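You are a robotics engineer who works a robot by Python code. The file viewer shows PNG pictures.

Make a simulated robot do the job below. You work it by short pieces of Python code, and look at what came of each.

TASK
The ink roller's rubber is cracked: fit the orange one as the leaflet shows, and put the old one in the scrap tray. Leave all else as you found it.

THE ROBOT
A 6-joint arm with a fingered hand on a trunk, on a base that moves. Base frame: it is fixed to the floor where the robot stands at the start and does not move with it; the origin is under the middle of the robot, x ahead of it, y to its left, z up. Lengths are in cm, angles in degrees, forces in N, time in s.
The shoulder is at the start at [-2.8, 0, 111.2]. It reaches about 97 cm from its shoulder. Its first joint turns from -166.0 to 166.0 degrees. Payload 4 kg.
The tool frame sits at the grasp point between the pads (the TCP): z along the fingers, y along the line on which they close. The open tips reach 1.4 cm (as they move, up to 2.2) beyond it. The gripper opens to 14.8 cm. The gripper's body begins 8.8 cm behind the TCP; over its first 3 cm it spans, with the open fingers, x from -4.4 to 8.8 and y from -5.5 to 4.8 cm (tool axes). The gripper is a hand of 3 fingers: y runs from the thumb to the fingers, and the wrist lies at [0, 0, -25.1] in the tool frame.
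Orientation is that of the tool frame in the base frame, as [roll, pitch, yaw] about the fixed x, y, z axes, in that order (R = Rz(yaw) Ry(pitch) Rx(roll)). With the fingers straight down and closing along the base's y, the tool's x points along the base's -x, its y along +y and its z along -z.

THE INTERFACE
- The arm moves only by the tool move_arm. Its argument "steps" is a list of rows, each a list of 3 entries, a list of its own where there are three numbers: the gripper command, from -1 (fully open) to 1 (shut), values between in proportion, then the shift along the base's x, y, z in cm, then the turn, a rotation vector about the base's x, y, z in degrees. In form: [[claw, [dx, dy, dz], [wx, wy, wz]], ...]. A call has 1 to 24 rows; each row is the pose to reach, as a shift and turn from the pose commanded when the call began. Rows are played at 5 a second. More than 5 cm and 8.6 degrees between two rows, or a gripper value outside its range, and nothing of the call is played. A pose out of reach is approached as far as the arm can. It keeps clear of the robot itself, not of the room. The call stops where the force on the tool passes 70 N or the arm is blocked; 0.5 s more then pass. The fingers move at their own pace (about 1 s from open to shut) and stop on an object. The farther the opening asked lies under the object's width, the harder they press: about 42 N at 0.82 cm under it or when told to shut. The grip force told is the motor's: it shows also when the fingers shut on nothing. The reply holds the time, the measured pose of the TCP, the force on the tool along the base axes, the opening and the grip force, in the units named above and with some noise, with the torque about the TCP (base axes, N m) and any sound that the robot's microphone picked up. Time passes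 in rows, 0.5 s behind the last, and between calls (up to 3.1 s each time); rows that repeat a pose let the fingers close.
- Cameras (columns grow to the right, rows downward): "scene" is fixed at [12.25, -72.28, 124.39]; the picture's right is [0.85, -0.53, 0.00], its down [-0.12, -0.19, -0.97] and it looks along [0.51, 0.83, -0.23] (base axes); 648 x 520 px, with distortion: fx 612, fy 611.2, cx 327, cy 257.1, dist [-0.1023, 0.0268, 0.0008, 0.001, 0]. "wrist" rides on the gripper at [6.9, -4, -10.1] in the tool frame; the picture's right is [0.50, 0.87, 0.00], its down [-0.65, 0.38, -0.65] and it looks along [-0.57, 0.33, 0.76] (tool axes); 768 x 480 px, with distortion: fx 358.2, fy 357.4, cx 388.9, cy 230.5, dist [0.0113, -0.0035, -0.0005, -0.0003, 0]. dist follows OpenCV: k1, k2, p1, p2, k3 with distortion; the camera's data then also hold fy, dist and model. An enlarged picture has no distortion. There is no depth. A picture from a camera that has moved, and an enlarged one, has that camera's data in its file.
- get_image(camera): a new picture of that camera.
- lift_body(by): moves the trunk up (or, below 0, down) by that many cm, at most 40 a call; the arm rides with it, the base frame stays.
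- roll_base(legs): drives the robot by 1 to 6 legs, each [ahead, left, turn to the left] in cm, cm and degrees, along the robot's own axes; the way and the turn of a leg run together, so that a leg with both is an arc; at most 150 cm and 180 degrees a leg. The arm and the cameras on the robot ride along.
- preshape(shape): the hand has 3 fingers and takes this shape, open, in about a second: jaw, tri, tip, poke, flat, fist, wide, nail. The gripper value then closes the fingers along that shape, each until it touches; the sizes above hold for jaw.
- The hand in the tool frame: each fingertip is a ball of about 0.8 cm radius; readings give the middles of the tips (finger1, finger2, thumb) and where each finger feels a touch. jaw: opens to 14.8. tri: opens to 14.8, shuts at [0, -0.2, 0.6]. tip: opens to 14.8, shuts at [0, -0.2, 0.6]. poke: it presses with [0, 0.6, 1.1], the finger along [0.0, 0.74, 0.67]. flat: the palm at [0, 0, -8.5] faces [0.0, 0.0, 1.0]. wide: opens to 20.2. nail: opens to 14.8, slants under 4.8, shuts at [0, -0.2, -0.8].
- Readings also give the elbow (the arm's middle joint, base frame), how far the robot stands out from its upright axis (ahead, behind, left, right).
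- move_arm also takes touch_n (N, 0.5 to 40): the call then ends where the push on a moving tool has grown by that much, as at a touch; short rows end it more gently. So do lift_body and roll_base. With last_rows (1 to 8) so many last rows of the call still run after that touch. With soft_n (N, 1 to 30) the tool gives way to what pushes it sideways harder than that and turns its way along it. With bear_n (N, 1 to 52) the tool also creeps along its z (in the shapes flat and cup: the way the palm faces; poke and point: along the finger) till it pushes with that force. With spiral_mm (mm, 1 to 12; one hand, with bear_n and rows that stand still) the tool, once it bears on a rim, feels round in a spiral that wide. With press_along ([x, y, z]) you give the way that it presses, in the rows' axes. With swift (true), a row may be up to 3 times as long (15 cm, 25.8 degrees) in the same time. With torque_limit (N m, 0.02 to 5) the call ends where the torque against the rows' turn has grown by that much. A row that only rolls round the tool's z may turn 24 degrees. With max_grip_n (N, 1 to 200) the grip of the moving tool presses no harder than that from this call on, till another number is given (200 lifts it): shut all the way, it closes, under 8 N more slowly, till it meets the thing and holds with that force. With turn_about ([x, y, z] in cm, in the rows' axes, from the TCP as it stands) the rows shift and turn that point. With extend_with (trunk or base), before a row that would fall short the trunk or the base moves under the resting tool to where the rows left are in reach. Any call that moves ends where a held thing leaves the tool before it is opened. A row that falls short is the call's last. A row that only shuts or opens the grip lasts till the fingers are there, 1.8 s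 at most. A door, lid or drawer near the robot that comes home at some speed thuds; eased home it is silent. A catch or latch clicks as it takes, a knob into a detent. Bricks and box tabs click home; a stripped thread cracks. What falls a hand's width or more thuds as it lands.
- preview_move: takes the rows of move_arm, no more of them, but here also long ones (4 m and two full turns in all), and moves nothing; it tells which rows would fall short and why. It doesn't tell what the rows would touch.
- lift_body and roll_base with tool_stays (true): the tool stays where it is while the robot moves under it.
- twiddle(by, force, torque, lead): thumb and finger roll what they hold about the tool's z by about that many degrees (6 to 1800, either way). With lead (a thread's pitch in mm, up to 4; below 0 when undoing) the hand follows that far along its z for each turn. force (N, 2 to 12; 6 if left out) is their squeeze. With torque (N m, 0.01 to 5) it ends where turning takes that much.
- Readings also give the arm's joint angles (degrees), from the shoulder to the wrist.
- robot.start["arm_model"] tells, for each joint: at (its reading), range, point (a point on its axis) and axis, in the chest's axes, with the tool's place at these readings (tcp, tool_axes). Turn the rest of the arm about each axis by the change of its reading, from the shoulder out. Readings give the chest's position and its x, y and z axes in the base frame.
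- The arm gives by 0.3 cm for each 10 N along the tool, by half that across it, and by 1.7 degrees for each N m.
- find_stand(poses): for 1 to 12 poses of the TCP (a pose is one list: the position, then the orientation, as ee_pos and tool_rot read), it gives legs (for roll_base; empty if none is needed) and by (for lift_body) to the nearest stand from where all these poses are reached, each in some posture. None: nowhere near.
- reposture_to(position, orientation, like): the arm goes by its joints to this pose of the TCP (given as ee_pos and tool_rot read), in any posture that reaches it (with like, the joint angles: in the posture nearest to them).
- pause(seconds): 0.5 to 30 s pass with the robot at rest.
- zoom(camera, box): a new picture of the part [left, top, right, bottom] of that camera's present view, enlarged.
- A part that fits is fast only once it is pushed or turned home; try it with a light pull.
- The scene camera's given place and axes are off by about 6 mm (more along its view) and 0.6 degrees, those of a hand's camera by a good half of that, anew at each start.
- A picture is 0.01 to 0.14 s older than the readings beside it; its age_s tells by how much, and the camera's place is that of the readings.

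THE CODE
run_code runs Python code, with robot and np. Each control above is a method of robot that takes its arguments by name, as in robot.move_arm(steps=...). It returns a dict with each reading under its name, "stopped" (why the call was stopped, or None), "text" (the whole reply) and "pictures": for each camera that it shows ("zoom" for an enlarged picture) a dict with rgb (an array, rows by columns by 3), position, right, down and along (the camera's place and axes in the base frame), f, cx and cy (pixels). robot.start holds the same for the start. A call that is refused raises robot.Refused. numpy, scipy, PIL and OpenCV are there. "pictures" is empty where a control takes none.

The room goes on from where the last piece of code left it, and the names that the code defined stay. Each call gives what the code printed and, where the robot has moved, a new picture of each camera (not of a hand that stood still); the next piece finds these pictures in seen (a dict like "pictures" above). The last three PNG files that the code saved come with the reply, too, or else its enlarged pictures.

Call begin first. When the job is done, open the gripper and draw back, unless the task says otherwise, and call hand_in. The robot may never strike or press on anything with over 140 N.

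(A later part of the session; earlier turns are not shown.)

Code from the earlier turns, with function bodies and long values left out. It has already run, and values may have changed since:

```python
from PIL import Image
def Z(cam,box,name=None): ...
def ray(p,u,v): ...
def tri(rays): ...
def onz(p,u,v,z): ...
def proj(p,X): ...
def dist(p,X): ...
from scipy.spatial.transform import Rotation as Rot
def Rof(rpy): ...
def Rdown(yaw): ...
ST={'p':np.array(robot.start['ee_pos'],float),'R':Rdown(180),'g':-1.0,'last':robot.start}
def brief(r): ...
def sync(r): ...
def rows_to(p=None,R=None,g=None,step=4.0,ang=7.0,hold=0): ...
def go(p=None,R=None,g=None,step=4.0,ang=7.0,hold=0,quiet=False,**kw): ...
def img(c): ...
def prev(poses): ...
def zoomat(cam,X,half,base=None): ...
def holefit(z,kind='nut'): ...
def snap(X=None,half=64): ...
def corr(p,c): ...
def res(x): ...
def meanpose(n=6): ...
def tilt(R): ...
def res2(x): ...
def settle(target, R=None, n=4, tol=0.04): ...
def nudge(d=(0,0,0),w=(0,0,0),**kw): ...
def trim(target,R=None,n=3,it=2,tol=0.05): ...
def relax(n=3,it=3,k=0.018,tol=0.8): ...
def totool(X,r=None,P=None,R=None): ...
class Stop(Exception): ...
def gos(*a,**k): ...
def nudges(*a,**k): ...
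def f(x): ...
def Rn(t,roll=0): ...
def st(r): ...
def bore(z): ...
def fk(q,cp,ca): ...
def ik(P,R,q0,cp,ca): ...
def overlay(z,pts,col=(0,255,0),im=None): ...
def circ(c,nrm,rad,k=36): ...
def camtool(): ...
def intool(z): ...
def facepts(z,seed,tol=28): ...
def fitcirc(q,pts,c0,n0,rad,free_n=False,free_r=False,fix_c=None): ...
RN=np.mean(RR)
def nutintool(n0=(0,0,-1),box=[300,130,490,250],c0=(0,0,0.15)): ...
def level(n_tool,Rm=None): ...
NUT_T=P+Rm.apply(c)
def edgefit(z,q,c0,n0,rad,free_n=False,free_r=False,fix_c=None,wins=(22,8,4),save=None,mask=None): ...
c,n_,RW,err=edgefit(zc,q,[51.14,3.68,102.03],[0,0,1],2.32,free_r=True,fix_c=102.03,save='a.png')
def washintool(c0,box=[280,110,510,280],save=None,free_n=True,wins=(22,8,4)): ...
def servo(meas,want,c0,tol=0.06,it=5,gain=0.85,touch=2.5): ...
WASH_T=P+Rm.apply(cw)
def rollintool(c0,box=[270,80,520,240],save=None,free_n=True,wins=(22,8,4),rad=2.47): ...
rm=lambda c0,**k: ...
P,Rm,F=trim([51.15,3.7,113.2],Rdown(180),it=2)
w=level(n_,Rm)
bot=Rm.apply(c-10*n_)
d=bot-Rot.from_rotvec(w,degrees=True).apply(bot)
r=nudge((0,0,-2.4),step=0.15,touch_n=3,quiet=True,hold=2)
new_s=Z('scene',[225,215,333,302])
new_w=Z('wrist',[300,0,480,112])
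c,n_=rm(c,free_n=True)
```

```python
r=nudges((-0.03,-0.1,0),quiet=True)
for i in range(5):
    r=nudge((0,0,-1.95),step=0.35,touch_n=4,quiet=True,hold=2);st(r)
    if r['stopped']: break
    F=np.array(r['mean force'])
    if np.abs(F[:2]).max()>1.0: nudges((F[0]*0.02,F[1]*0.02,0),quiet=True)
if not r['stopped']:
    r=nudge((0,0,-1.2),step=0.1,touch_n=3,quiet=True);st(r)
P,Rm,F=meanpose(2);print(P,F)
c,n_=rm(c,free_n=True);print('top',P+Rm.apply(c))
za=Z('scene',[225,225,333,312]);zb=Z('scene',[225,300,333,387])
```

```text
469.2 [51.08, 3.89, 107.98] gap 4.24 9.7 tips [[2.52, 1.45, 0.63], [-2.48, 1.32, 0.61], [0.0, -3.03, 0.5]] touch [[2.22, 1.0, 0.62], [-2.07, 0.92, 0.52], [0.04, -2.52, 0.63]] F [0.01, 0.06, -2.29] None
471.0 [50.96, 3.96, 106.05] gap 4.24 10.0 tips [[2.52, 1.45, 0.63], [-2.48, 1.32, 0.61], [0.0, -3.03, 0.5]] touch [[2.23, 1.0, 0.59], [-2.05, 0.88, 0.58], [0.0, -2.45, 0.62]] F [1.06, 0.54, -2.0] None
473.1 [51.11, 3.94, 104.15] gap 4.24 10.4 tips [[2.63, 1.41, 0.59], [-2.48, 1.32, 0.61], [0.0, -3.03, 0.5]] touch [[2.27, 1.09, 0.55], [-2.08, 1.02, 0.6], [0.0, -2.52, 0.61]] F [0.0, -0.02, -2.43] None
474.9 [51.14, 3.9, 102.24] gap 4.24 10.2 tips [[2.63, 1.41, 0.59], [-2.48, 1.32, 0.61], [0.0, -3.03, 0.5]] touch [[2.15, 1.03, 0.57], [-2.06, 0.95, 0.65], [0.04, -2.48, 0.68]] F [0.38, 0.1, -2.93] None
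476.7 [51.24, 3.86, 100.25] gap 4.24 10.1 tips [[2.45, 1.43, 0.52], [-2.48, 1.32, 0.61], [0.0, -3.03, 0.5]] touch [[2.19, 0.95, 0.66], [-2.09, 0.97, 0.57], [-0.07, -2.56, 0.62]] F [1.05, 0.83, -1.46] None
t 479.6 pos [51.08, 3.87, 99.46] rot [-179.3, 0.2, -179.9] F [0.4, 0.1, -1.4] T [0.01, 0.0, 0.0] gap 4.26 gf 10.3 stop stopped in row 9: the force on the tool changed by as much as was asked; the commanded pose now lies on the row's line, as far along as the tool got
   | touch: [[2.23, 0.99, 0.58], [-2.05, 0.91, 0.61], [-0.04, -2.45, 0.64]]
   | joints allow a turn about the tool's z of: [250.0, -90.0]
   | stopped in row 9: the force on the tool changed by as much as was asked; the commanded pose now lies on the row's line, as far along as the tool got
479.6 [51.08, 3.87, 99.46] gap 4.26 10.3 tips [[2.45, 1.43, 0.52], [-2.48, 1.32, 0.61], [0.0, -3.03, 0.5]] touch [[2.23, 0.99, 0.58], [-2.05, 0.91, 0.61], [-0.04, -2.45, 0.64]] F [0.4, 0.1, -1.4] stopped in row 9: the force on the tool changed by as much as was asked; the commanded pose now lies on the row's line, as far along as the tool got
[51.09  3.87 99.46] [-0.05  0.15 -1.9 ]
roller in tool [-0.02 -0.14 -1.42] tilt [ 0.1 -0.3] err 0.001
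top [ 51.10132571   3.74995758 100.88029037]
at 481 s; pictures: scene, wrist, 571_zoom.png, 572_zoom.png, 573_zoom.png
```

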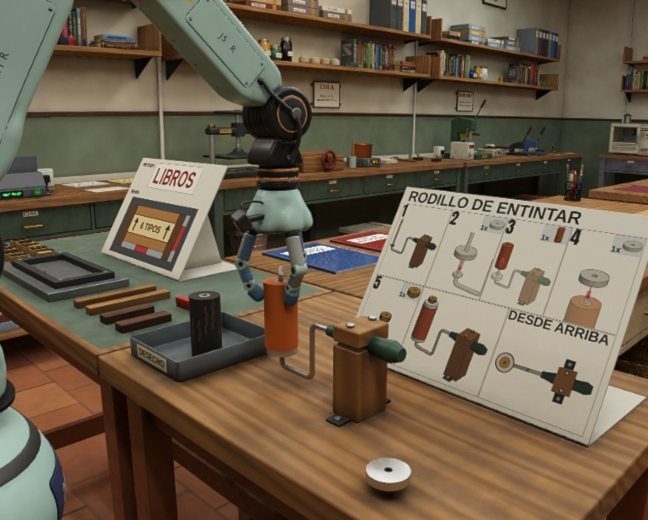

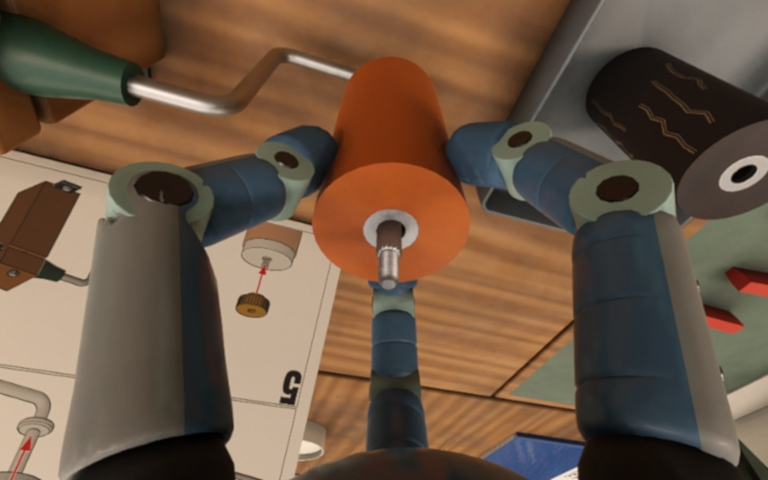

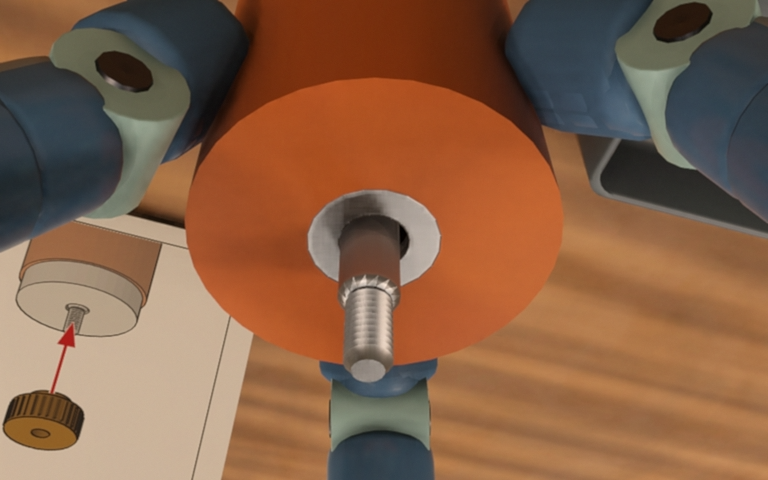

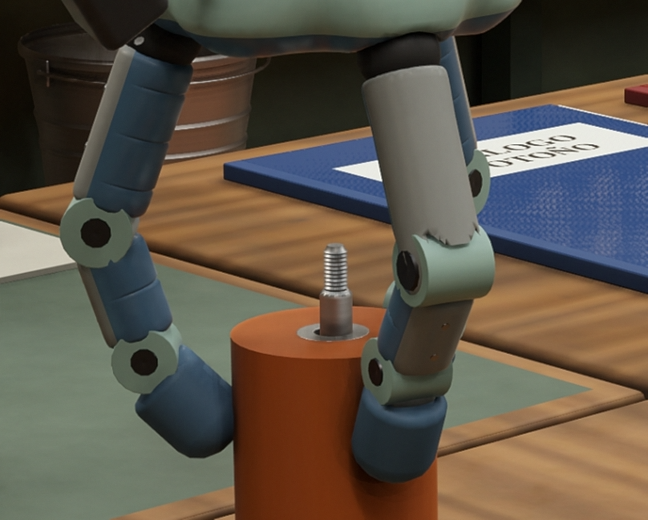

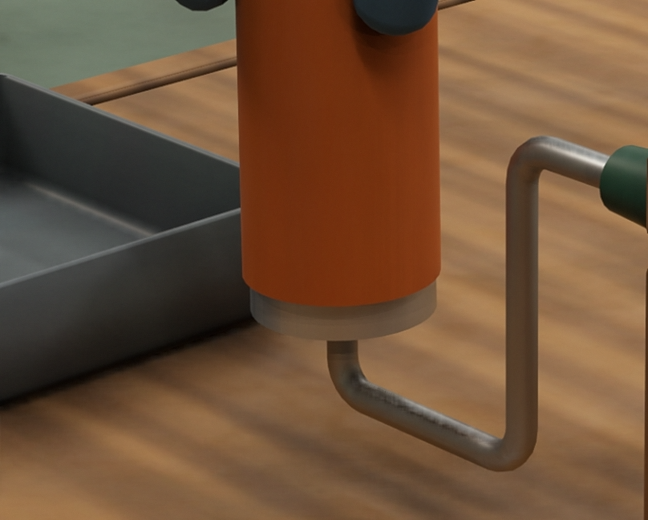

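```python
r=gos(g=0.05,hold=2,quiet=True);st(r)
r=nudges((0,0,9),step=1.5,quiet=True)
r=gos([47.2,-26,107],Rdown(162),g=0.1,quiet=True)
r=gos([WASH_T[0],WASH_T[1],92.5],Rdown(160),step=2.5,quiet=True,hold=1)
P,Rm,F=trim([WASH_T[0],WASH_T[1],92.4],Rdown(160),it=1)
c,n_=washintool(Rm.inv().apply(WASH_T-P),box=[270,80,520,240])
r=nudges(Rm.apply(c-[-0.05,-0.03,0.7]),step=0.6,touch_n=3,hold=1,quiet=True);st(r)
c,n_=servo(washintool,[-0.05,-0.04,0.14],[0,0,0.7])
r=go(g=1.0,hold=5,max_grip_n=6,quiet=True);st(r)
r=robot.pause(seconds=1);st(r)
c,n_=washintool(c,save='b.png',wins=(12,6,4))
```

```text
482.2 [51.09, 3.87, 99.46] gap 7.06 0.1 tips [[3.76, 2.22, 0.64], [-3.66, 2.12, 0.69], [-0.01, -4.38, 0.58]] touch None F [0.0, -0.15, -0.14] None
at [ 47.21 -27.95  92.44] tilt [-0.16 -0.15] yaw 160.1 F [-0.27 -0.2  -0.3 ]
washer in tool [0.04 0.   3.97] tilt [ 0.1 -0. ] err 0.0003
492.8 [47.09, -27.8, 89.29] gap 6.69 0.0 tips [[3.47, 1.97, 0.59], [-3.57, 2.15, 0.58], [-0.04, -4.21, 0.6]] touch None F [-0.2, 0.6, -0.4] None
washer in tool [-0.04 -0.02  0.79] tilt [ 0.1 -0. ] err 0.0004
washer in tool [-0.03  0.07  0.28] tilt [ 0.1 -0.1] err 0.0002
washer in tool [-0.03  0.04  0.16] tilt [ 0.1 -0.1] err 0.0003
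washer in tool [-0.06 -0.1   0.11] tilt [ 0.1 -0. ] err 0.0006
497.6 [47.17, -27.69, 88.52] gap 4.11 5.9 tips [[2.43, 1.34, 0.59], [-2.48, 1.52, 0.41], [-0.05, -2.8, 0.51]] touch [[1.85, 1.01, 0.67], [-1.98, 1.03, 0.46], [-0.04, -2.21, 0.66]] F [-0.12, 0.01, -0.04] None
498.6 [47.17, -27.69, 88.52] gap 4.11 5.9 tips [[2.43, 1.34, 0.59], [-2.48, 1.52, 0.41], [-0.05, -2.8, 0.51]] touch [[1.89, 1.09, 0.53], [-2.03, 1.09, 0.48], [0.09, -2.14, 0.58]] F [-0.38, 0.03, 0.11] None
washer in tool [-0.15 -0.03  0.1 ] tilt [ 0.4 -0.4] err 0.0009
at 499 s; pictures: scene, wrist, b.png
```

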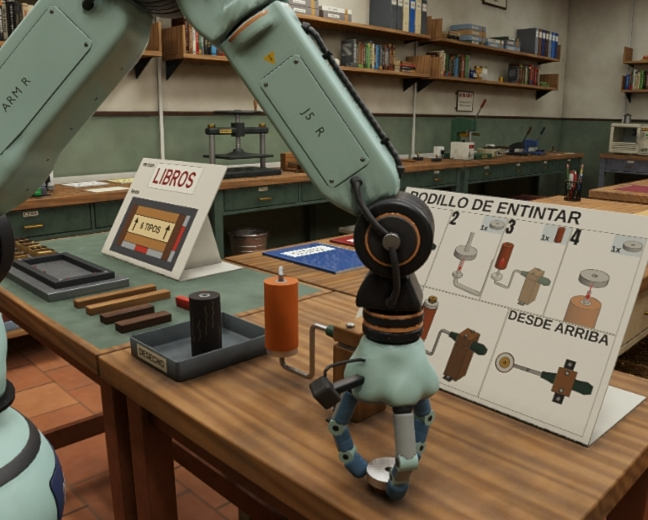

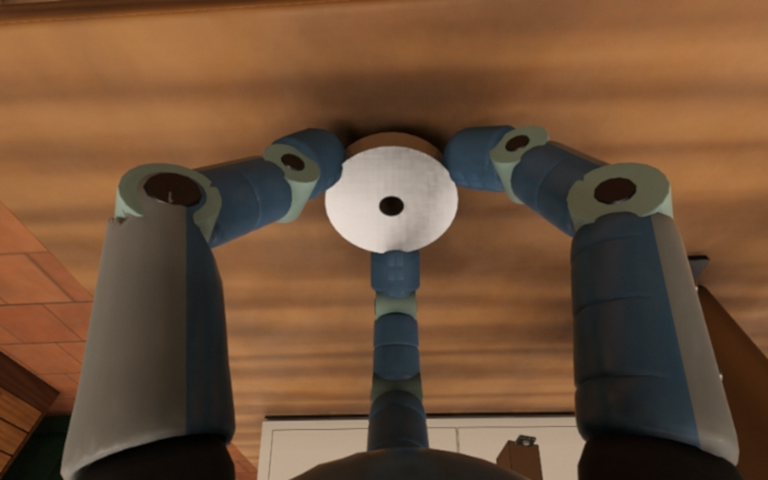

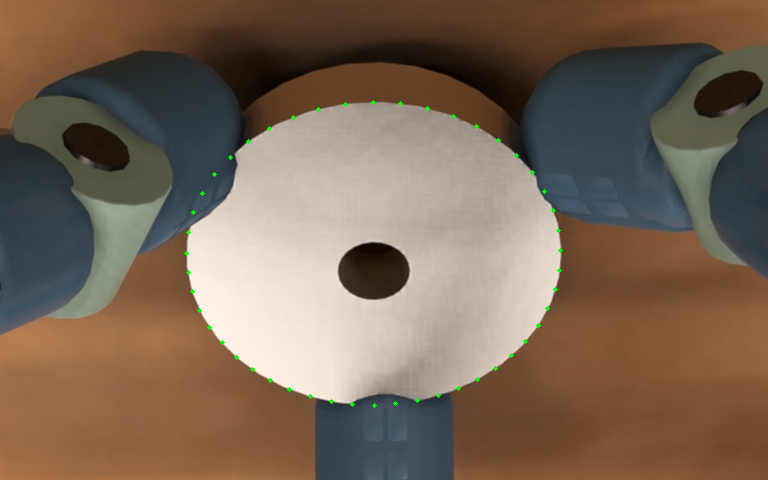

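```python
r=nudges((0,0,0.8),step=0.3,quiet=True,hold=2);st(r)
c,n_=washintool(c,wins=(12,6,4));assert abs(c[2]-0.12)<0.12
r=nudges((0,0,6),step=1.2,quiet=True)
zn=zoomat('wrist',NUT_T,64)
r=gos([46.5,-26,106],Rdown(162),step=2,quiet=True);st(r)
r=gos([51.1,3.7,107.5],Rdown(180),step=2,quiet=True,hold=1);st(r)
c,n_=washintool(c,wins=(12,6,4))
PIN=np.array([51.12,3.70,103.28])
Rt=Rot.from_rotvec(level(n_,Rdown(180)),degrees=True)*Rdown(180)
tg=PIN+[0,0,1.6]-Rt.apply(c)
r=gos(tg+[0,0,0.2],Rt,step=0.7,quiet=True,hold=1)
P,Rm,F=trim(tg,Rt,it=2)
cw,nw=washintool(c,wins=(12,6,4));print('washer world',P+Rm.apply(cw))
z=Z('wrist',[280,60,510,230]);Image.fromarray(z['rgb']).save('a.png')
zs=Z('scene',[225,225,333,312]);Image.fromarray(zs['rgb']).save('b.png')
```

```text
499.7 [47.17, -27.79, 89.24] gap 4.1 5.6 tips [[2.44, 1.47, 0.58], [-2.57, 1.43, 0.54], [-0.05, -2.8, 0.51]] touch [[1.91, 1.11, 0.65], [-2.06, 0.93, 0.67], [-0.09, -2.19, 0.57]] F [-0.2, -0.12, -0.26] None
washer in tool [-0.19 -0.04  0.12] tilt [ 0.1 -0.5] err 0.0004
502.8 [46.42, -25.98, 106.15] gap 4.05 6.0 tips [[2.37, 1.35, 0.64], [-2.56, 1.47, 0.68], [-0.05, -2.8, 0.51]] touch [[1.89, 1.0, 0.53], [-2.1, 1.04, 0.62], [-0.07, -2.31, 0.54]] F [0.2, 0.3, -0.3] None
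506.5 [51.03, 3.64, 107.64] gap 4.12 6.3 tips [[2.39, 1.31, 0.6], [-2.56, 1.47, 0.68], [-0.05, -2.8, 0.51]] touch [[1.9, 1.04, 0.61], [-2.11, 0.96, 0.66], [0.0, -2.27, 0.66]] F [0.1, 0.9, 0.3] None
washer in tool [-0.18 -0.07  0.12] tilt [-0.4 -0.5] err 0.0006
at [ 51.01   3.76 105.02] tilt [ 0.4 -0.5] yaw 179.6 F [-0.5  -0.43 -0.43]
washer in tool [-0.17 -0.06  0.13] tilt [-0.1 -0.2] err 0.0007
washer world [ 51.18282182   3.69616594 104.89386261]
at 513 s; pictures: scene, wrist, a.png, b.png
```

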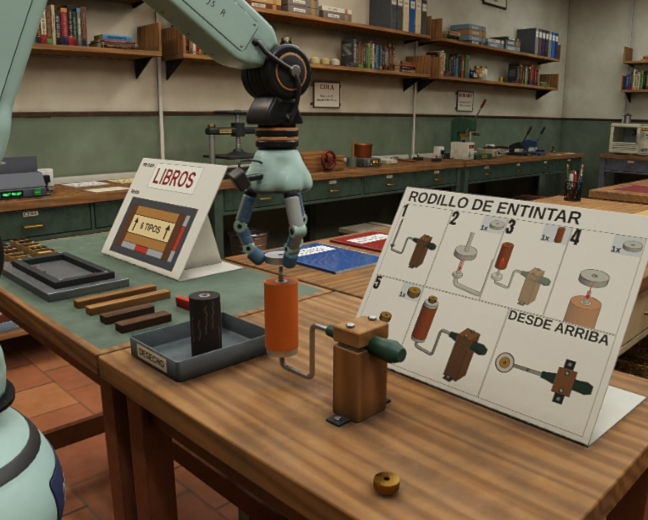

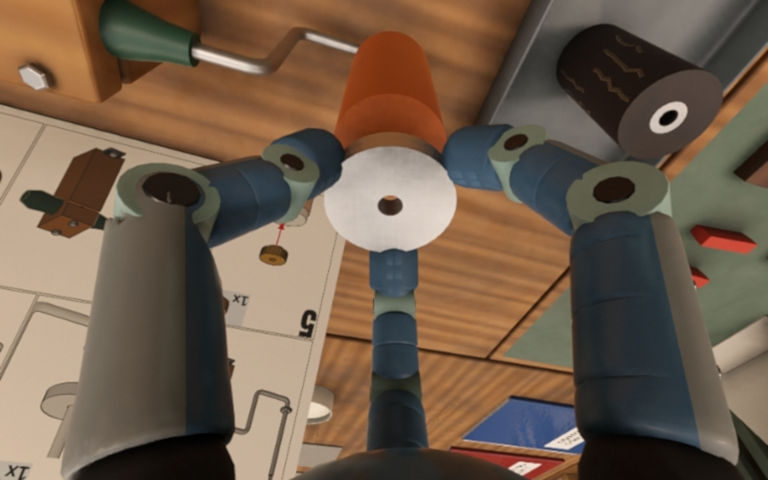

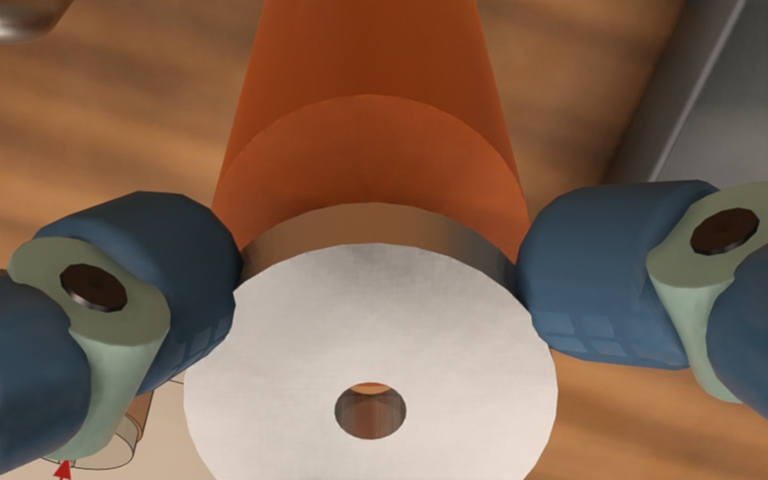

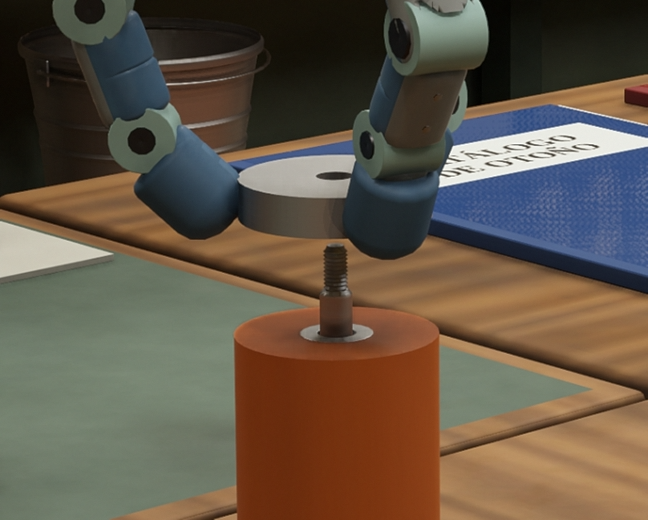

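```python
r=nudge((0,0,-1.6),step=0.12,touch_n=2.0,quiet=True,hold=1);st(r)
cw,nw=washintool(cw,wins=(12,6,4),save='a.png')
zs=Z('scene',[225,225,333,312]);Image.fromarray(zs['rgb']).save('b.png')
```

```text
516.3 [51.03, 3.82, 103.57] gap 4.1 5.4 tips [[2.45, 1.25, 0.58], [-2.56, 1.47, 0.68], [-0.05, -2.8, 0.51]] touch [[1.88, 1.04, 0.65], [-2.14, 0.99, 0.61], [0.03, -2.34, 0.63]] F [-0.4, -0.7, 0.2] None
washer in tool [-0.17 -0.08  0.13] tilt [-0.2 -0.5] err 0.0004
at 516 s; pictures: scene, wrist, a.png, b.png
```

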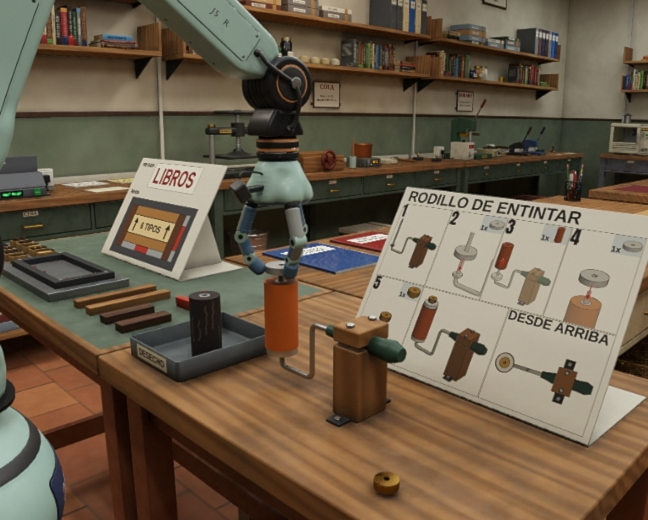

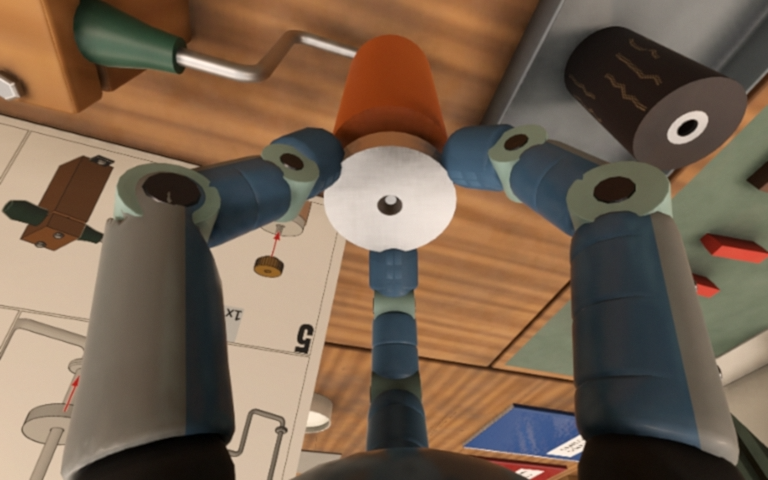

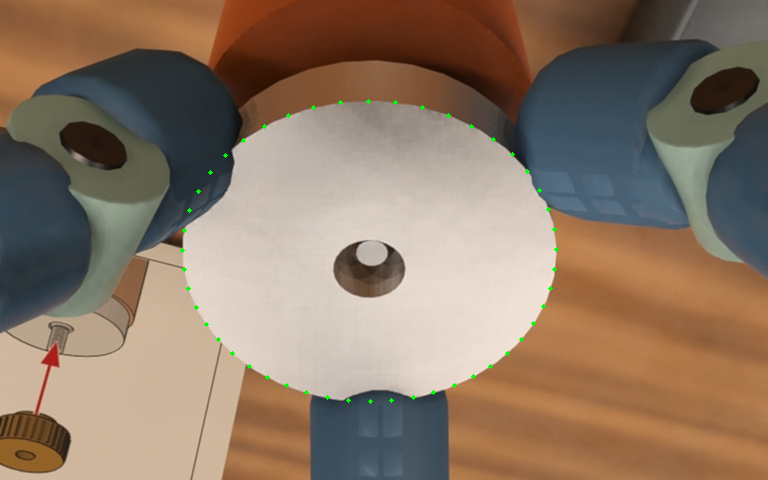

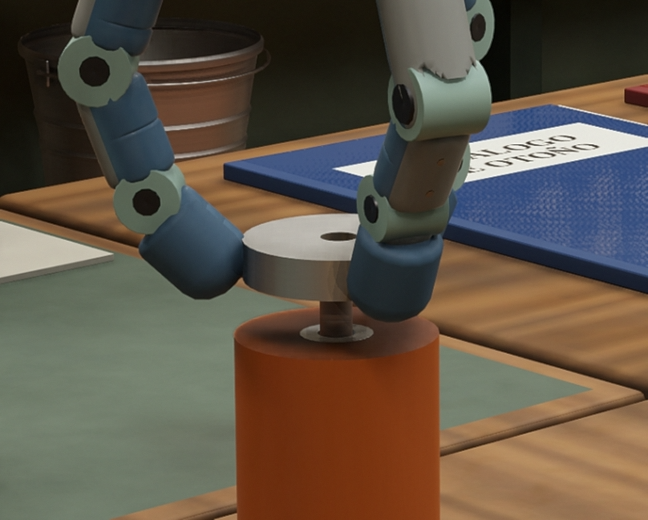

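```python
r=nudges((-0.08,-0.01,0),quiet=True,hold=1)
r=nudge((0,0,-1.8),step=0.1,touch_n=2.5,quiet=True,hold=1);st(r)
P,Rm,F=meanpose(2)
cw,nw=washintool(cw,wins=(12,6,4),save='a.png');print(P+Rm.apply(cw),F)
zs=Z('scene',[225,225,333,312]);Image.fromarray(zs['rgb']).save('b.png')
```

```text
t 520.6 pos [50.86, 3.82, 102.21] rot [-179.5, 0.4, 179.6] F [0.0, 0.6, 1.0] T [0.02, 0.01, 0.0] gap 4.1 gf 5.9 stop stopped in row 16: the force on the tool changed by as much as was asked; the commanded pose now lies on the row's line, as far along as the tool got
   | touch: [[1.95, 0.96, 0.59], [-2.2, 1.04, 0.56], [-0.02, -2.32, 0.57]]
   | joints allow a turn about the tool's z of: [250.0, -90.0]
   | stopped in row 16: the force on the tool changed by as much as was asked; the commanded pose now lies on the row's line, as far along as the tool got
520.6 [50.86, 3.82, 102.21] gap 4.1 5.9 tips [[2.45, 1.25, 0.58], [-2.56, 1.47, 0.68], [-0.05, -2.8, 0.51]] touch [[1.95, 0.96, 0.59], [-2.2, 1.04, 0.56], [-0.02, -2.32, 0.57]] F [0.0, 0.6, 1.0] stopped in row 16: the force on the tool changed by as much as was asked; the commanded pose now lies on the row's line, as far along as the tool got
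washer in tool [-0.17 -0.08  0.12] tilt [-0.4 -0.3] err 0.0008
[ 51.03001992   3.74060762 102.09291015] [-0.4   0.25  0.65]
at 522 s; pictures: scene, wrist, a.png, b.png
```

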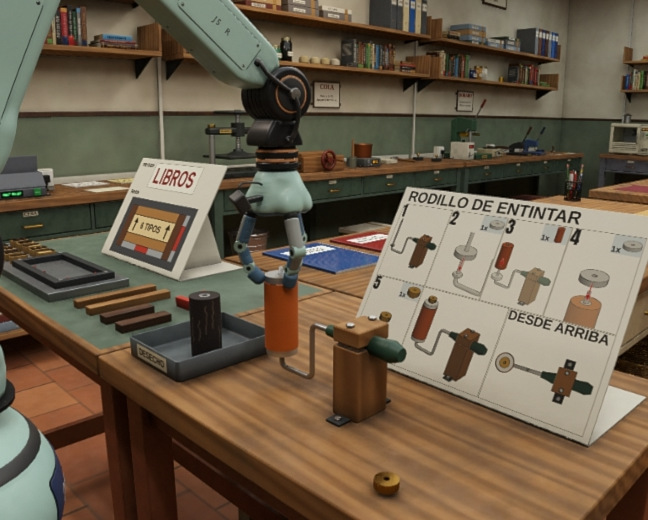

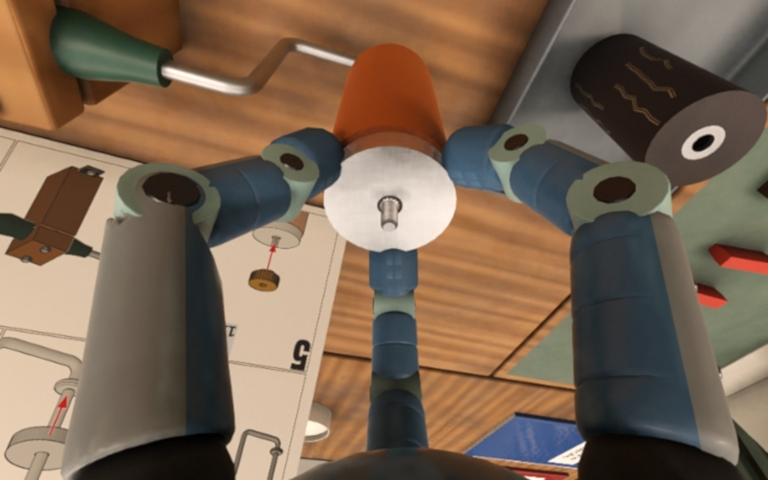

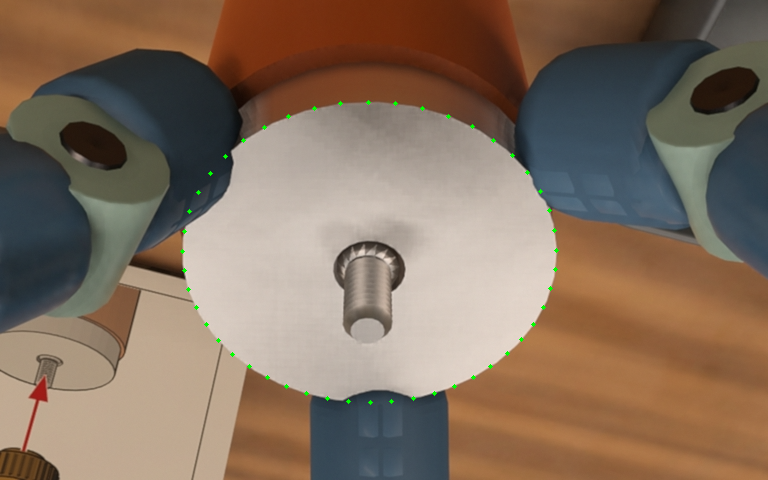

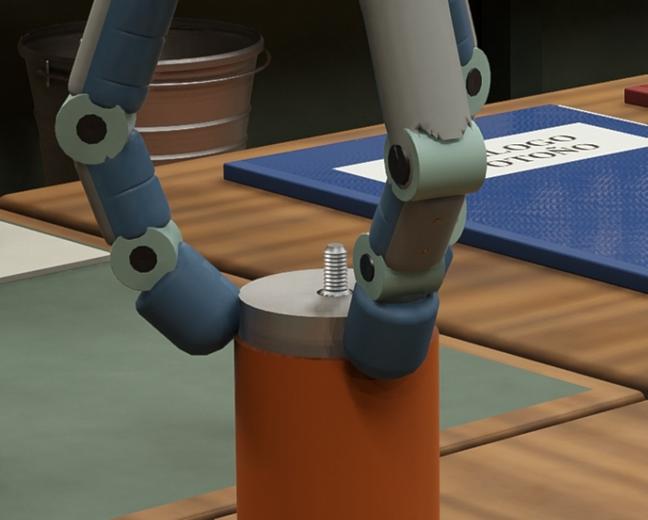

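```python
r=gos(g=0.1,hold=2,quiet=True);st(r)
r=nudges((0,0,6),step=1.2,quiet=True)
Image.fromarray(Z('scene',[225,225,333,312])['rgb']).save('a.png')
r=gos([47.2,-26,107],Rdown(162),g=0.4,quiet=True)
r=gos([NUT_T[0],NUT_T[1],91.5],Rdown(160),step=2.5,quiet=True,hold=1)
P,Rm,F=trim([NUT_T[0],NUT_T[1],91.4],Rdown(160),it=1)
def nutm(c0,box=[300,130,490,250],save=None,wins=(20,6,4)):
    z=Z('wrist',box);q=intool(z);e=holefit(z)
    c0=np.array(c0,float)
    if e is not None:
        o,d=ray(q,*e[0]);c0=o+d*(c0[2]-o[2])/d[2];wins=(8,5,4)
    c,n_,_,err=edgefit(z,q,c0,[0,0,-1],RN,free_n=True,save=save,wins=wins)
    print('nut in tool',c.round(2),'tilt',np.degrees(n_[:2]).round(1),'err',round(err,4));return c,n_
c,n_=nutm(Rm.inv().apply(NUT_T-P),box=[300,85,490,205]);print(P+Rm.apply(c))
r=nudges(Rm.apply(c-[-0.03,0.03,0.7]),step=0.6,touch_n=3,hold=1,quiet=True);st(r)
c,n_=servo(nutm,[-0.03,0.04,0.15],[0,0,0.7])
c,n_=nutm(c,save='b.png')
```

```text
523.2 [50.86, 3.82, 102.19] gap 6.63 0.0 tips [[3.54, 2.02, 0.7], [-3.57, 1.97, 0.58], [0.06, -4.24, 0.57]] touch None F [0.16, -0.28, 0.35] None
at [ 47.09 -27.92  91.36] tilt [0.22 0.03] yaw 160.1 F [ 0.43 -0.43  0.23]
nut in tool [ 0.16 -0.    3.92] tilt [-0.4  0.4] err 0.0012
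[ 46.95000578 -27.86358196  87.44759992]
533.8 [46.81, -27.91, 88.07] gap 4.33 0.0 tips [[2.62, 1.55, 0.66], [-2.58, 1.49, 0.56], [-0.06, -2.99, 0.58]] touch None F [0.0, -0.2, -0.3] None
nut in tool [-0.21  0.03  0.61] tilt [-0.1  0.3] err 0.0003
nut in tool [0.07 0.09 0.27] tilt [-0.2  0.2] err 0.0007
nut in tool [-0.04  0.06  0.17] tilt [-0.1  0.2] err 0.0011
nut in tool [-0.03  0.06  0.17] tilt [-0.1  0.2] err 0.0037
at 535 s; pictures: scene, wrist, a.png, b.png
```

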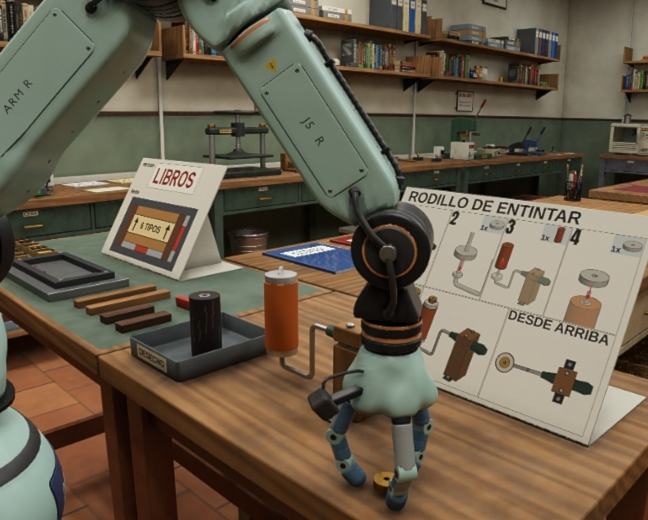

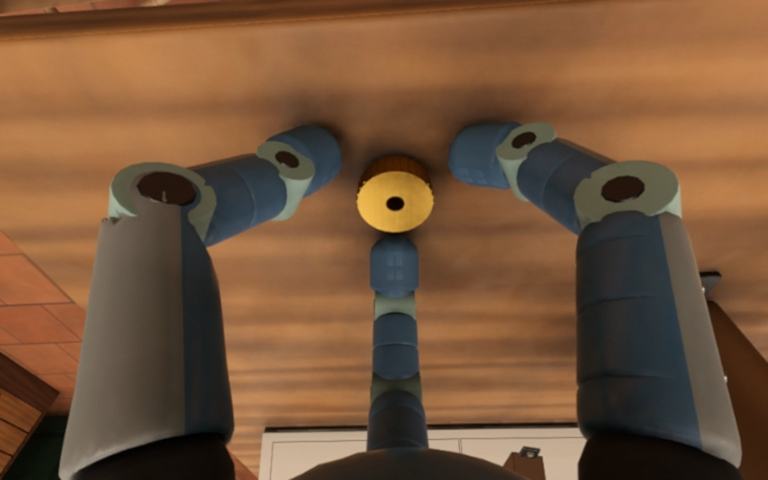

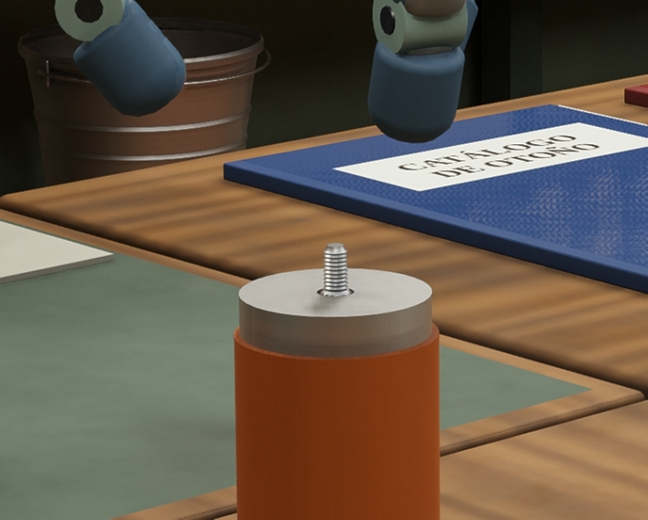

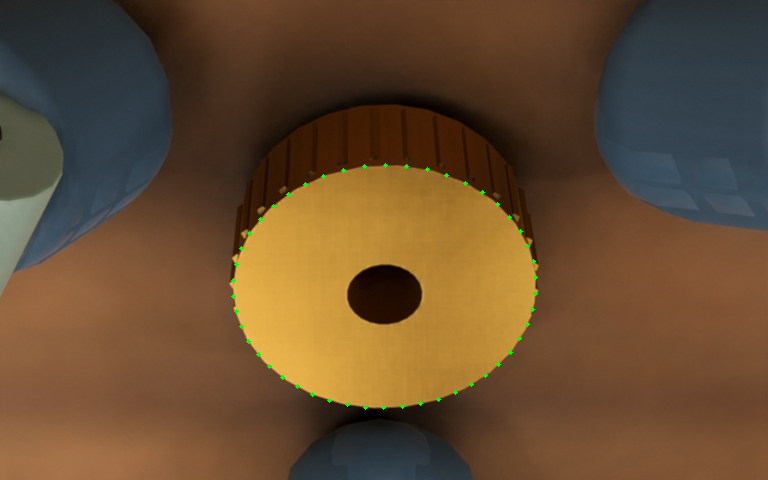

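```python
r=go(g=1.0,hold=5,max_grip_n=5,quiet=True);st(r)
c,n_=nutm(c)
r=nudges((0,0,0.6),step=0.2,quiet=True,hold=2);st(r)
r=robot.pause(seconds=2);st(r)
c,n_=nutm(c);assert abs(c[2]-0.15)<0.12 and np.abs(n_[:2]).max()<0.08
r=nudges((0,0,6),step=1.2,quiet=True)
r=gos([46.5,-26,106.5],Rdown(162),step=2,quiet=True);st(r);c,n_=nutm(c)
r=gos([51.1,3.7,108],Rdown(180),step=2,quiet=True,hold=1);st(r)
r=gos([51.1,3.7,108],Rdown(240),ang=6,quiet=True,hold=1);st(r)
c,n_=nutm(c,save='b.png')
print(r['joint angles'])
```

```text
537.6 [47.05, -27.84, 87.49] gap 2.1 5.5 tips [[1.62, 0.88, 0.61], [-1.7, 1.0, 0.59], [0.01, -1.74, 0.52]] touch [[0.98, 0.81, 0.58], [-1.17, 0.69, 0.66], [-0.17, -1.14, 0.56]] F [0.01, 0.03, 0.1] None
nut in tool [-0.05  0.1   0.16] tilt [-0.2 -0.1] err 0.0034
538.7 [46.91, -27.97, 88.35] gap 2.1 5.4 tips [[1.62, 0.88, 0.61], [-1.7, 1.0, 0.59], [0.01, -1.74, 0.52]] touch [[0.99, 0.72, 0.54], [-1.18, 0.74, 0.6], [-0.21, -1.08, 0.58]] F [0.3, 0.57, -0.41] None
540.7 [46.92, -27.97, 88.34] gap 2.17 3.5 tips [[1.56, 0.94, 0.61], [-1.7, 1.0, 0.59], [0.01, -1.74, 0.52]] touch [[1.03, 0.81, 0.64], [-1.12, 0.68, 0.63], [-0.2, -1.16, 0.63]] F [-0.02, 0.02, -0.59] None
nut in tool [-0.07  0.13  0.14] tilt [-0.9  1.1] err 0.0004
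544.1 [46.55, -26.0, 106.38] gap 2.16 3.7 tips [[1.7, 0.9, 0.58], [-1.7, 1.0, 0.59], [-0.02, -1.98, 0.57]] touch [[1.15, 0.84, 0.61], [-1.09, 0.67, 0.63], [-0.23, -1.33, 0.64]] F [0.6, 0.3, -0.7] None
nut in tool [-0.04  0.09  0.15] tilt [ 0.3 -0.3] err 0.0041
547.6 [51.05, 3.74, 107.91] gap 2.24 3.3 tips [[1.65, 0.93, 0.56], [-1.7, 0.89, 0.45], [-0.02, -1.98, 0.57]] touch [[1.02, 0.79, 0.53], [-1.19, 0.71, 0.59], [-0.19, -1.28, 0.58]] F [0.3, -0.1, -0.6] None
550.0 [51.13, 3.85, 108.03] gap 2.29 3.6 tips [[1.65, 0.93, 0.56], [-1.72, 0.94, 0.62], [0.05, -1.85, 0.57]] touch [[1.03, 0.83, 0.67], [-1.22, 0.71, 0.59], [-0.27, -1.25, 0.64]] F [0.3, 0.2, -0.8] None
nut in tool [-0.08  0.12  0.12] tilt [0. 0.] err 0.0044
[-5.1, 2.8, 0.0, 109.1, -0.8, 59.6, -144.4]
at 550 s; pictures: scene, wrist, b.png
```

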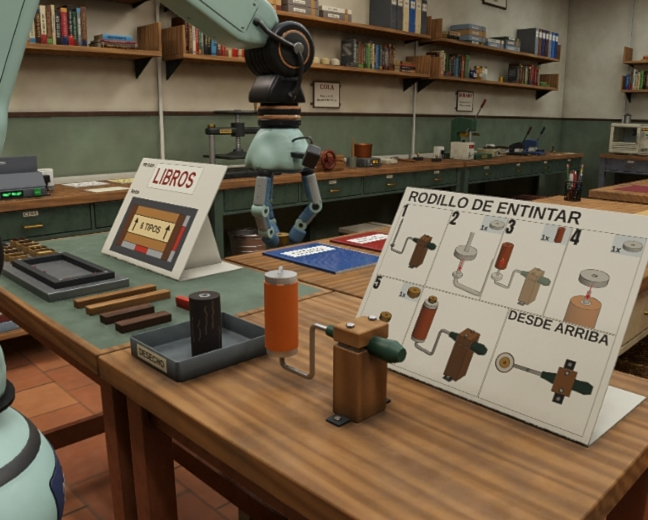

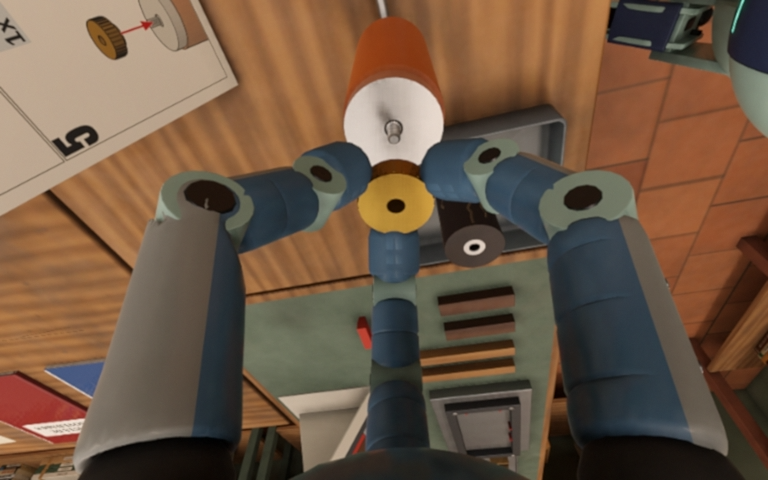

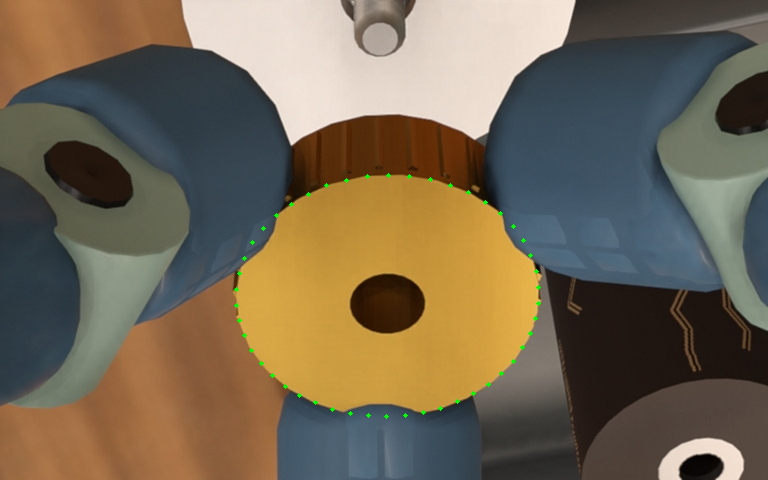

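```python
P,Rm,F=meanpose(3)
cn,nn_=nutm(c)
z=Z('wrist',[310,65,480,171]);q=intool(z)
up=Rm.inv().apply([0,0,1])
cw,_,_,err=edgefit(z,q,Rm.inv().apply([51.1,3.7,102.03]-P),up,RW,save='a.png',wins=(25,8,4))
o,d=ray(q,*proj(q,cw+up*1.27)[0])
ct,_,rt,err2=edgefit(z,q,cw+up*1.27,up,0.2,wins=(5,3,2),free_r=True,fix_c=(cw+up*1.27)[2],save='b.png')
print('washer',cw,err,'tip',ct,rt,err2,'tip-washer',Rm.apply(ct-cw),'tip world',P+Rm.apply(ct),'tilt',tilt(Rm))
tipoff=Rm.apply(ct-cw)
```

```text
nut in tool [-0.03  0.14  0.15] tilt [1.3 1.4] err 0.0004
washer [0.10009028 0.02427232 5.83684624] 0.0041643605030570185 tip [ 1.52921281e-01 -1.70486250e-03  4.56684576e+00] 0.20486079020570824 0.0052485914052993465 tip-washer [-0.00502684 -0.06066112  1.26990634] tip world [ 51.07233459   3.72361684 103.4528943 ] tilt [0.05 0.09]
at 552 s; pictures: scene, wrist, a.png, b.png
```

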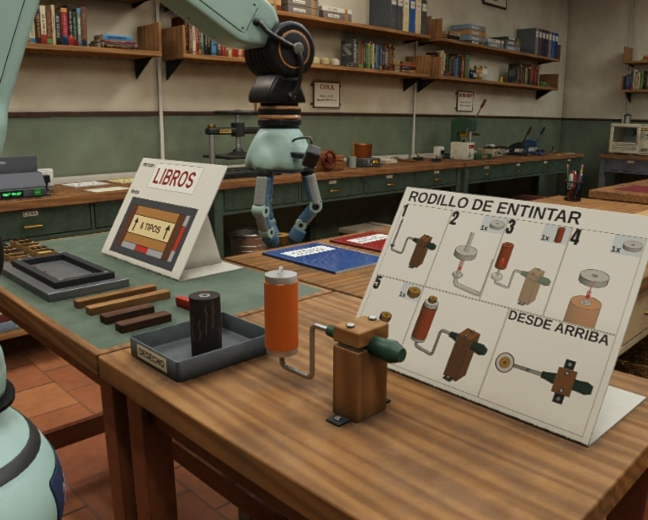

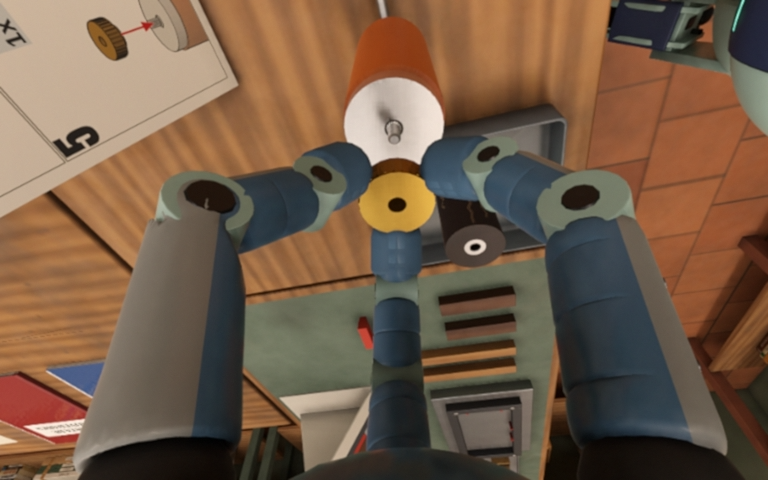

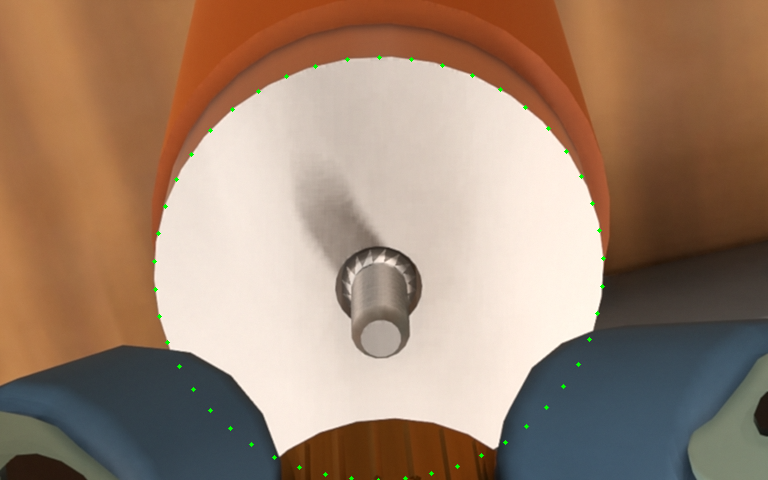

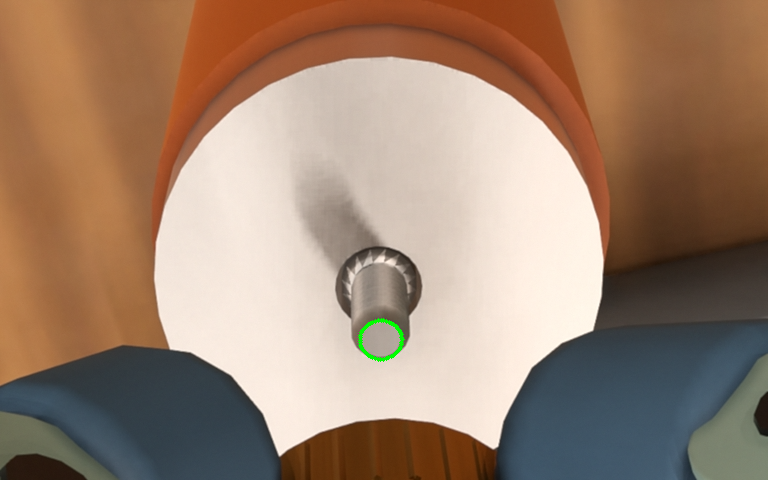

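```python
def gapvec(cw0,save=None):
    Rm=ST['R'];up=Rm.inv().apply([0,0,1])
    cn,nn_=nutm([0,0.1,0.15])
    z=Z('wrist',[300,85,490,204]);q=intool(z)
    cw,_,_,err=edgefit(z,q,cw0,up,RW,save=save,wins=(14,6,4))
    tip=cw+Rm.inv().apply([0,-0.03,1.23]);bot=cn-1.5*nn_
    v=Rm.apply(tip-bot);print('tip - nut bottom (world)',v.round(2),'err',round(err,4),'nut lean world',np.degrees(Rm.apply(nn_)[:2]).round(1))
    return v,cw,cn,nn_
v,cw,cn,nn_=gapvec(cw)
d=v+[0,0,0.35]
r=nudges(d,step=0.5,touch_n=2.5,quiet=True,hold=1);st(r)
v,cw,cn,nn_=gapvec(cw-ST['R'].inv().apply(d),save='a.png')
Image.fromarray(Z('scene',[225,225,333,312])['rgb']).save('b.png')
```

```text
nut in tool [-0.03  0.14  0.15] tilt [1.4 1.4] err 0.0002
tip - nut bottom (world) [-0.01 -0.22 -2.94] err 0.0017 nut lean world [-1.9 -0.5]
553.3 [51.31, 3.58, 105.37] gap 2.25 3.1 tips [[1.56, 0.98, 0.61], [-1.68, 0.96, 0.57], [0.05, -1.85, 0.57]] touch [[1.02, 0.82, 0.5], [-1.19, 0.73, 0.55], [-0.23, -1.18, 0.62]] F [0.5, 0.4, -1.0] None
nut in tool [-0.09  0.13  0.13] tilt [-0.7  0.8] err 0.0041
tip - nut bottom (world) [-0.04 -0.01 -0.31] err 0.0044 nut lean world [-0.4  1. ]
at 553 s; pictures: scene, wrist, a.png, b.png
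```

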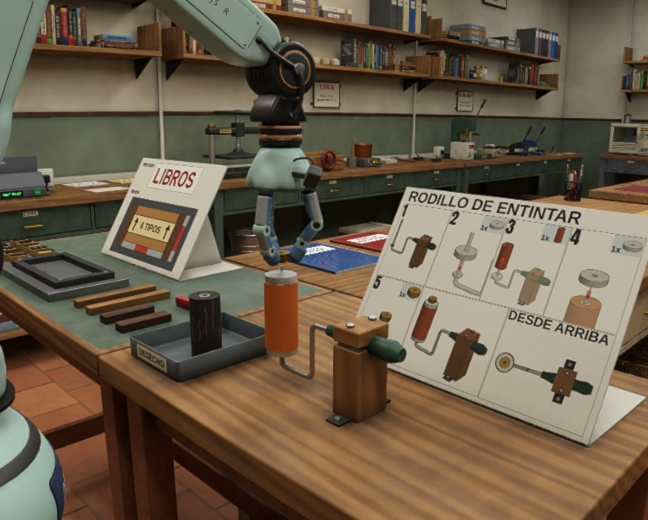

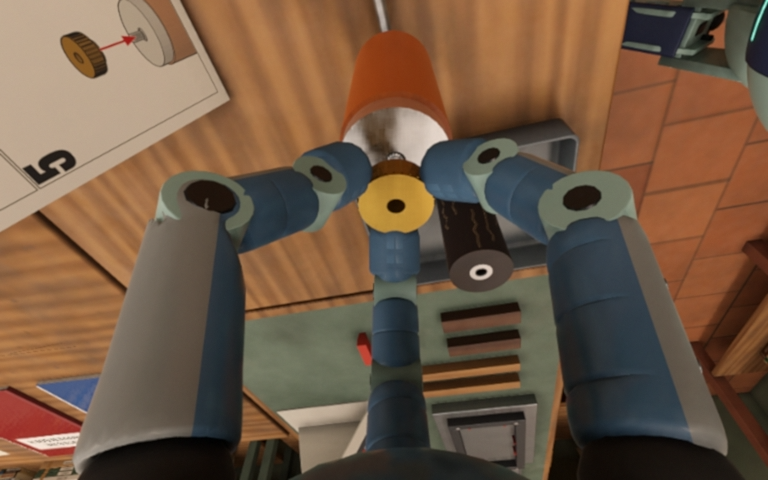

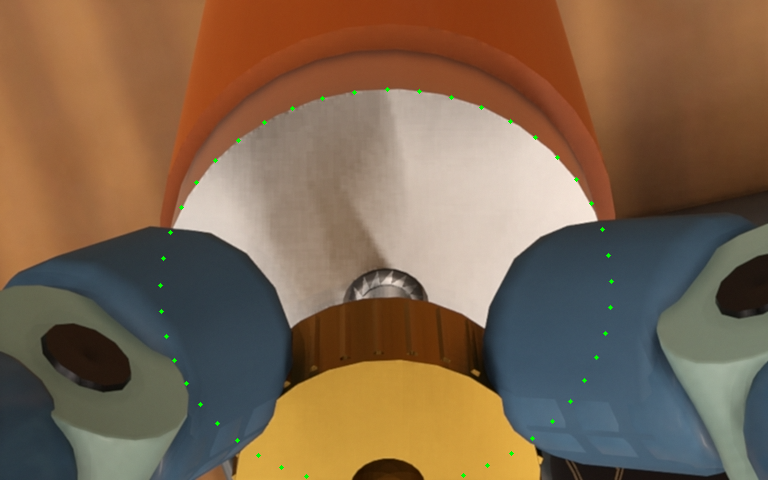

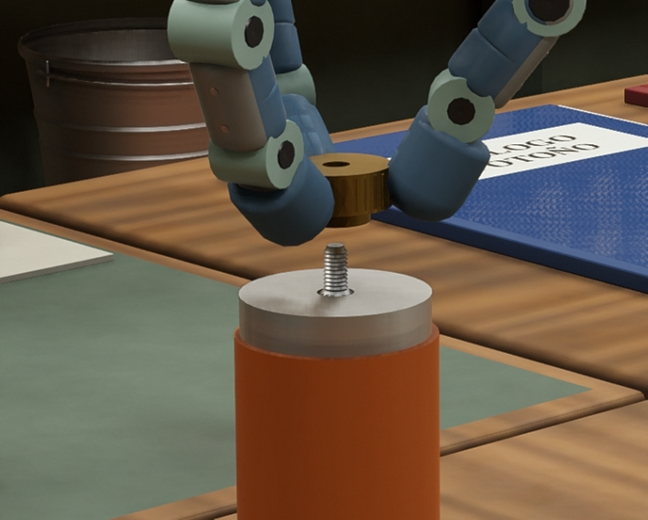

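```python
r=nudges((-0.06,0.0,-0.15),quiet=True,hold=1)
r=nudge((0,0,-1.4),step=0.07,touch_n=2.0,quiet=True,hold=1);st(r)
P,Rm,F=meanpose(2);print(P,F)
cn,nn_=nutm([0,0.1,0.15],save='a.png');print(P+Rm.apply(cn),np.degrees(Rm.apply(nn_)[:2]))
Image.fromarray(Z('scene',[225,225,333,312])['rgb']).save('b.png')
```

```text
t 556.9 pos [51.17, 3.55, 104.41] rot [179.9, 0.2, -120.0] F [0.4, 0.1, 0.2] T [0.04, 0.01, -0.03] gap 2.22 gf 2.8 stop stopped in row 12: the force on the tool changed by as much as was asked; the commanded pose now lies on the row's line, as far along as the tool got
   | touch: [[0.96, 0.85, 0.6], [-1.14, 0.78, 0.65], [-0.16, -1.3, 0.57]]
   | joints allow a turn about the tool's z of: [310.0, -20.0]
   | stopped in row 12: the force on the tool changed by as much as was asked; the commanded pose now lies on the row's line, as far along as the tool got
556.9 [51.17, 3.55, 104.41] gap 2.22 2.8 tips [[1.56, 0.98, 0.61], [-1.64, 0.96, 0.58], [-0.01, -1.9, 0.58]] touch [[0.96, 0.85, 0.6], [-1.14, 0.78, 0.65], [-0.16, -1.3, 0.57]] F [0.4, 0.1, 0.2] stopped in row 12: the force on the tool changed by as much as was asked; the commanded pose now lies on the row's line, as far along as the tool got
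[ 51.17   3.55 104.42] [ 0.35  1.05 -1.2 ]
nut in tool [-0.05  0.1   0.14] tilt [1.1 0.3] err 0.0043
[ 51.11102621   3.64125514 104.27637867] [-0.9582635  -0.99158538]
at 558 s; pictures: scene, wrist, a.png, b.png
```

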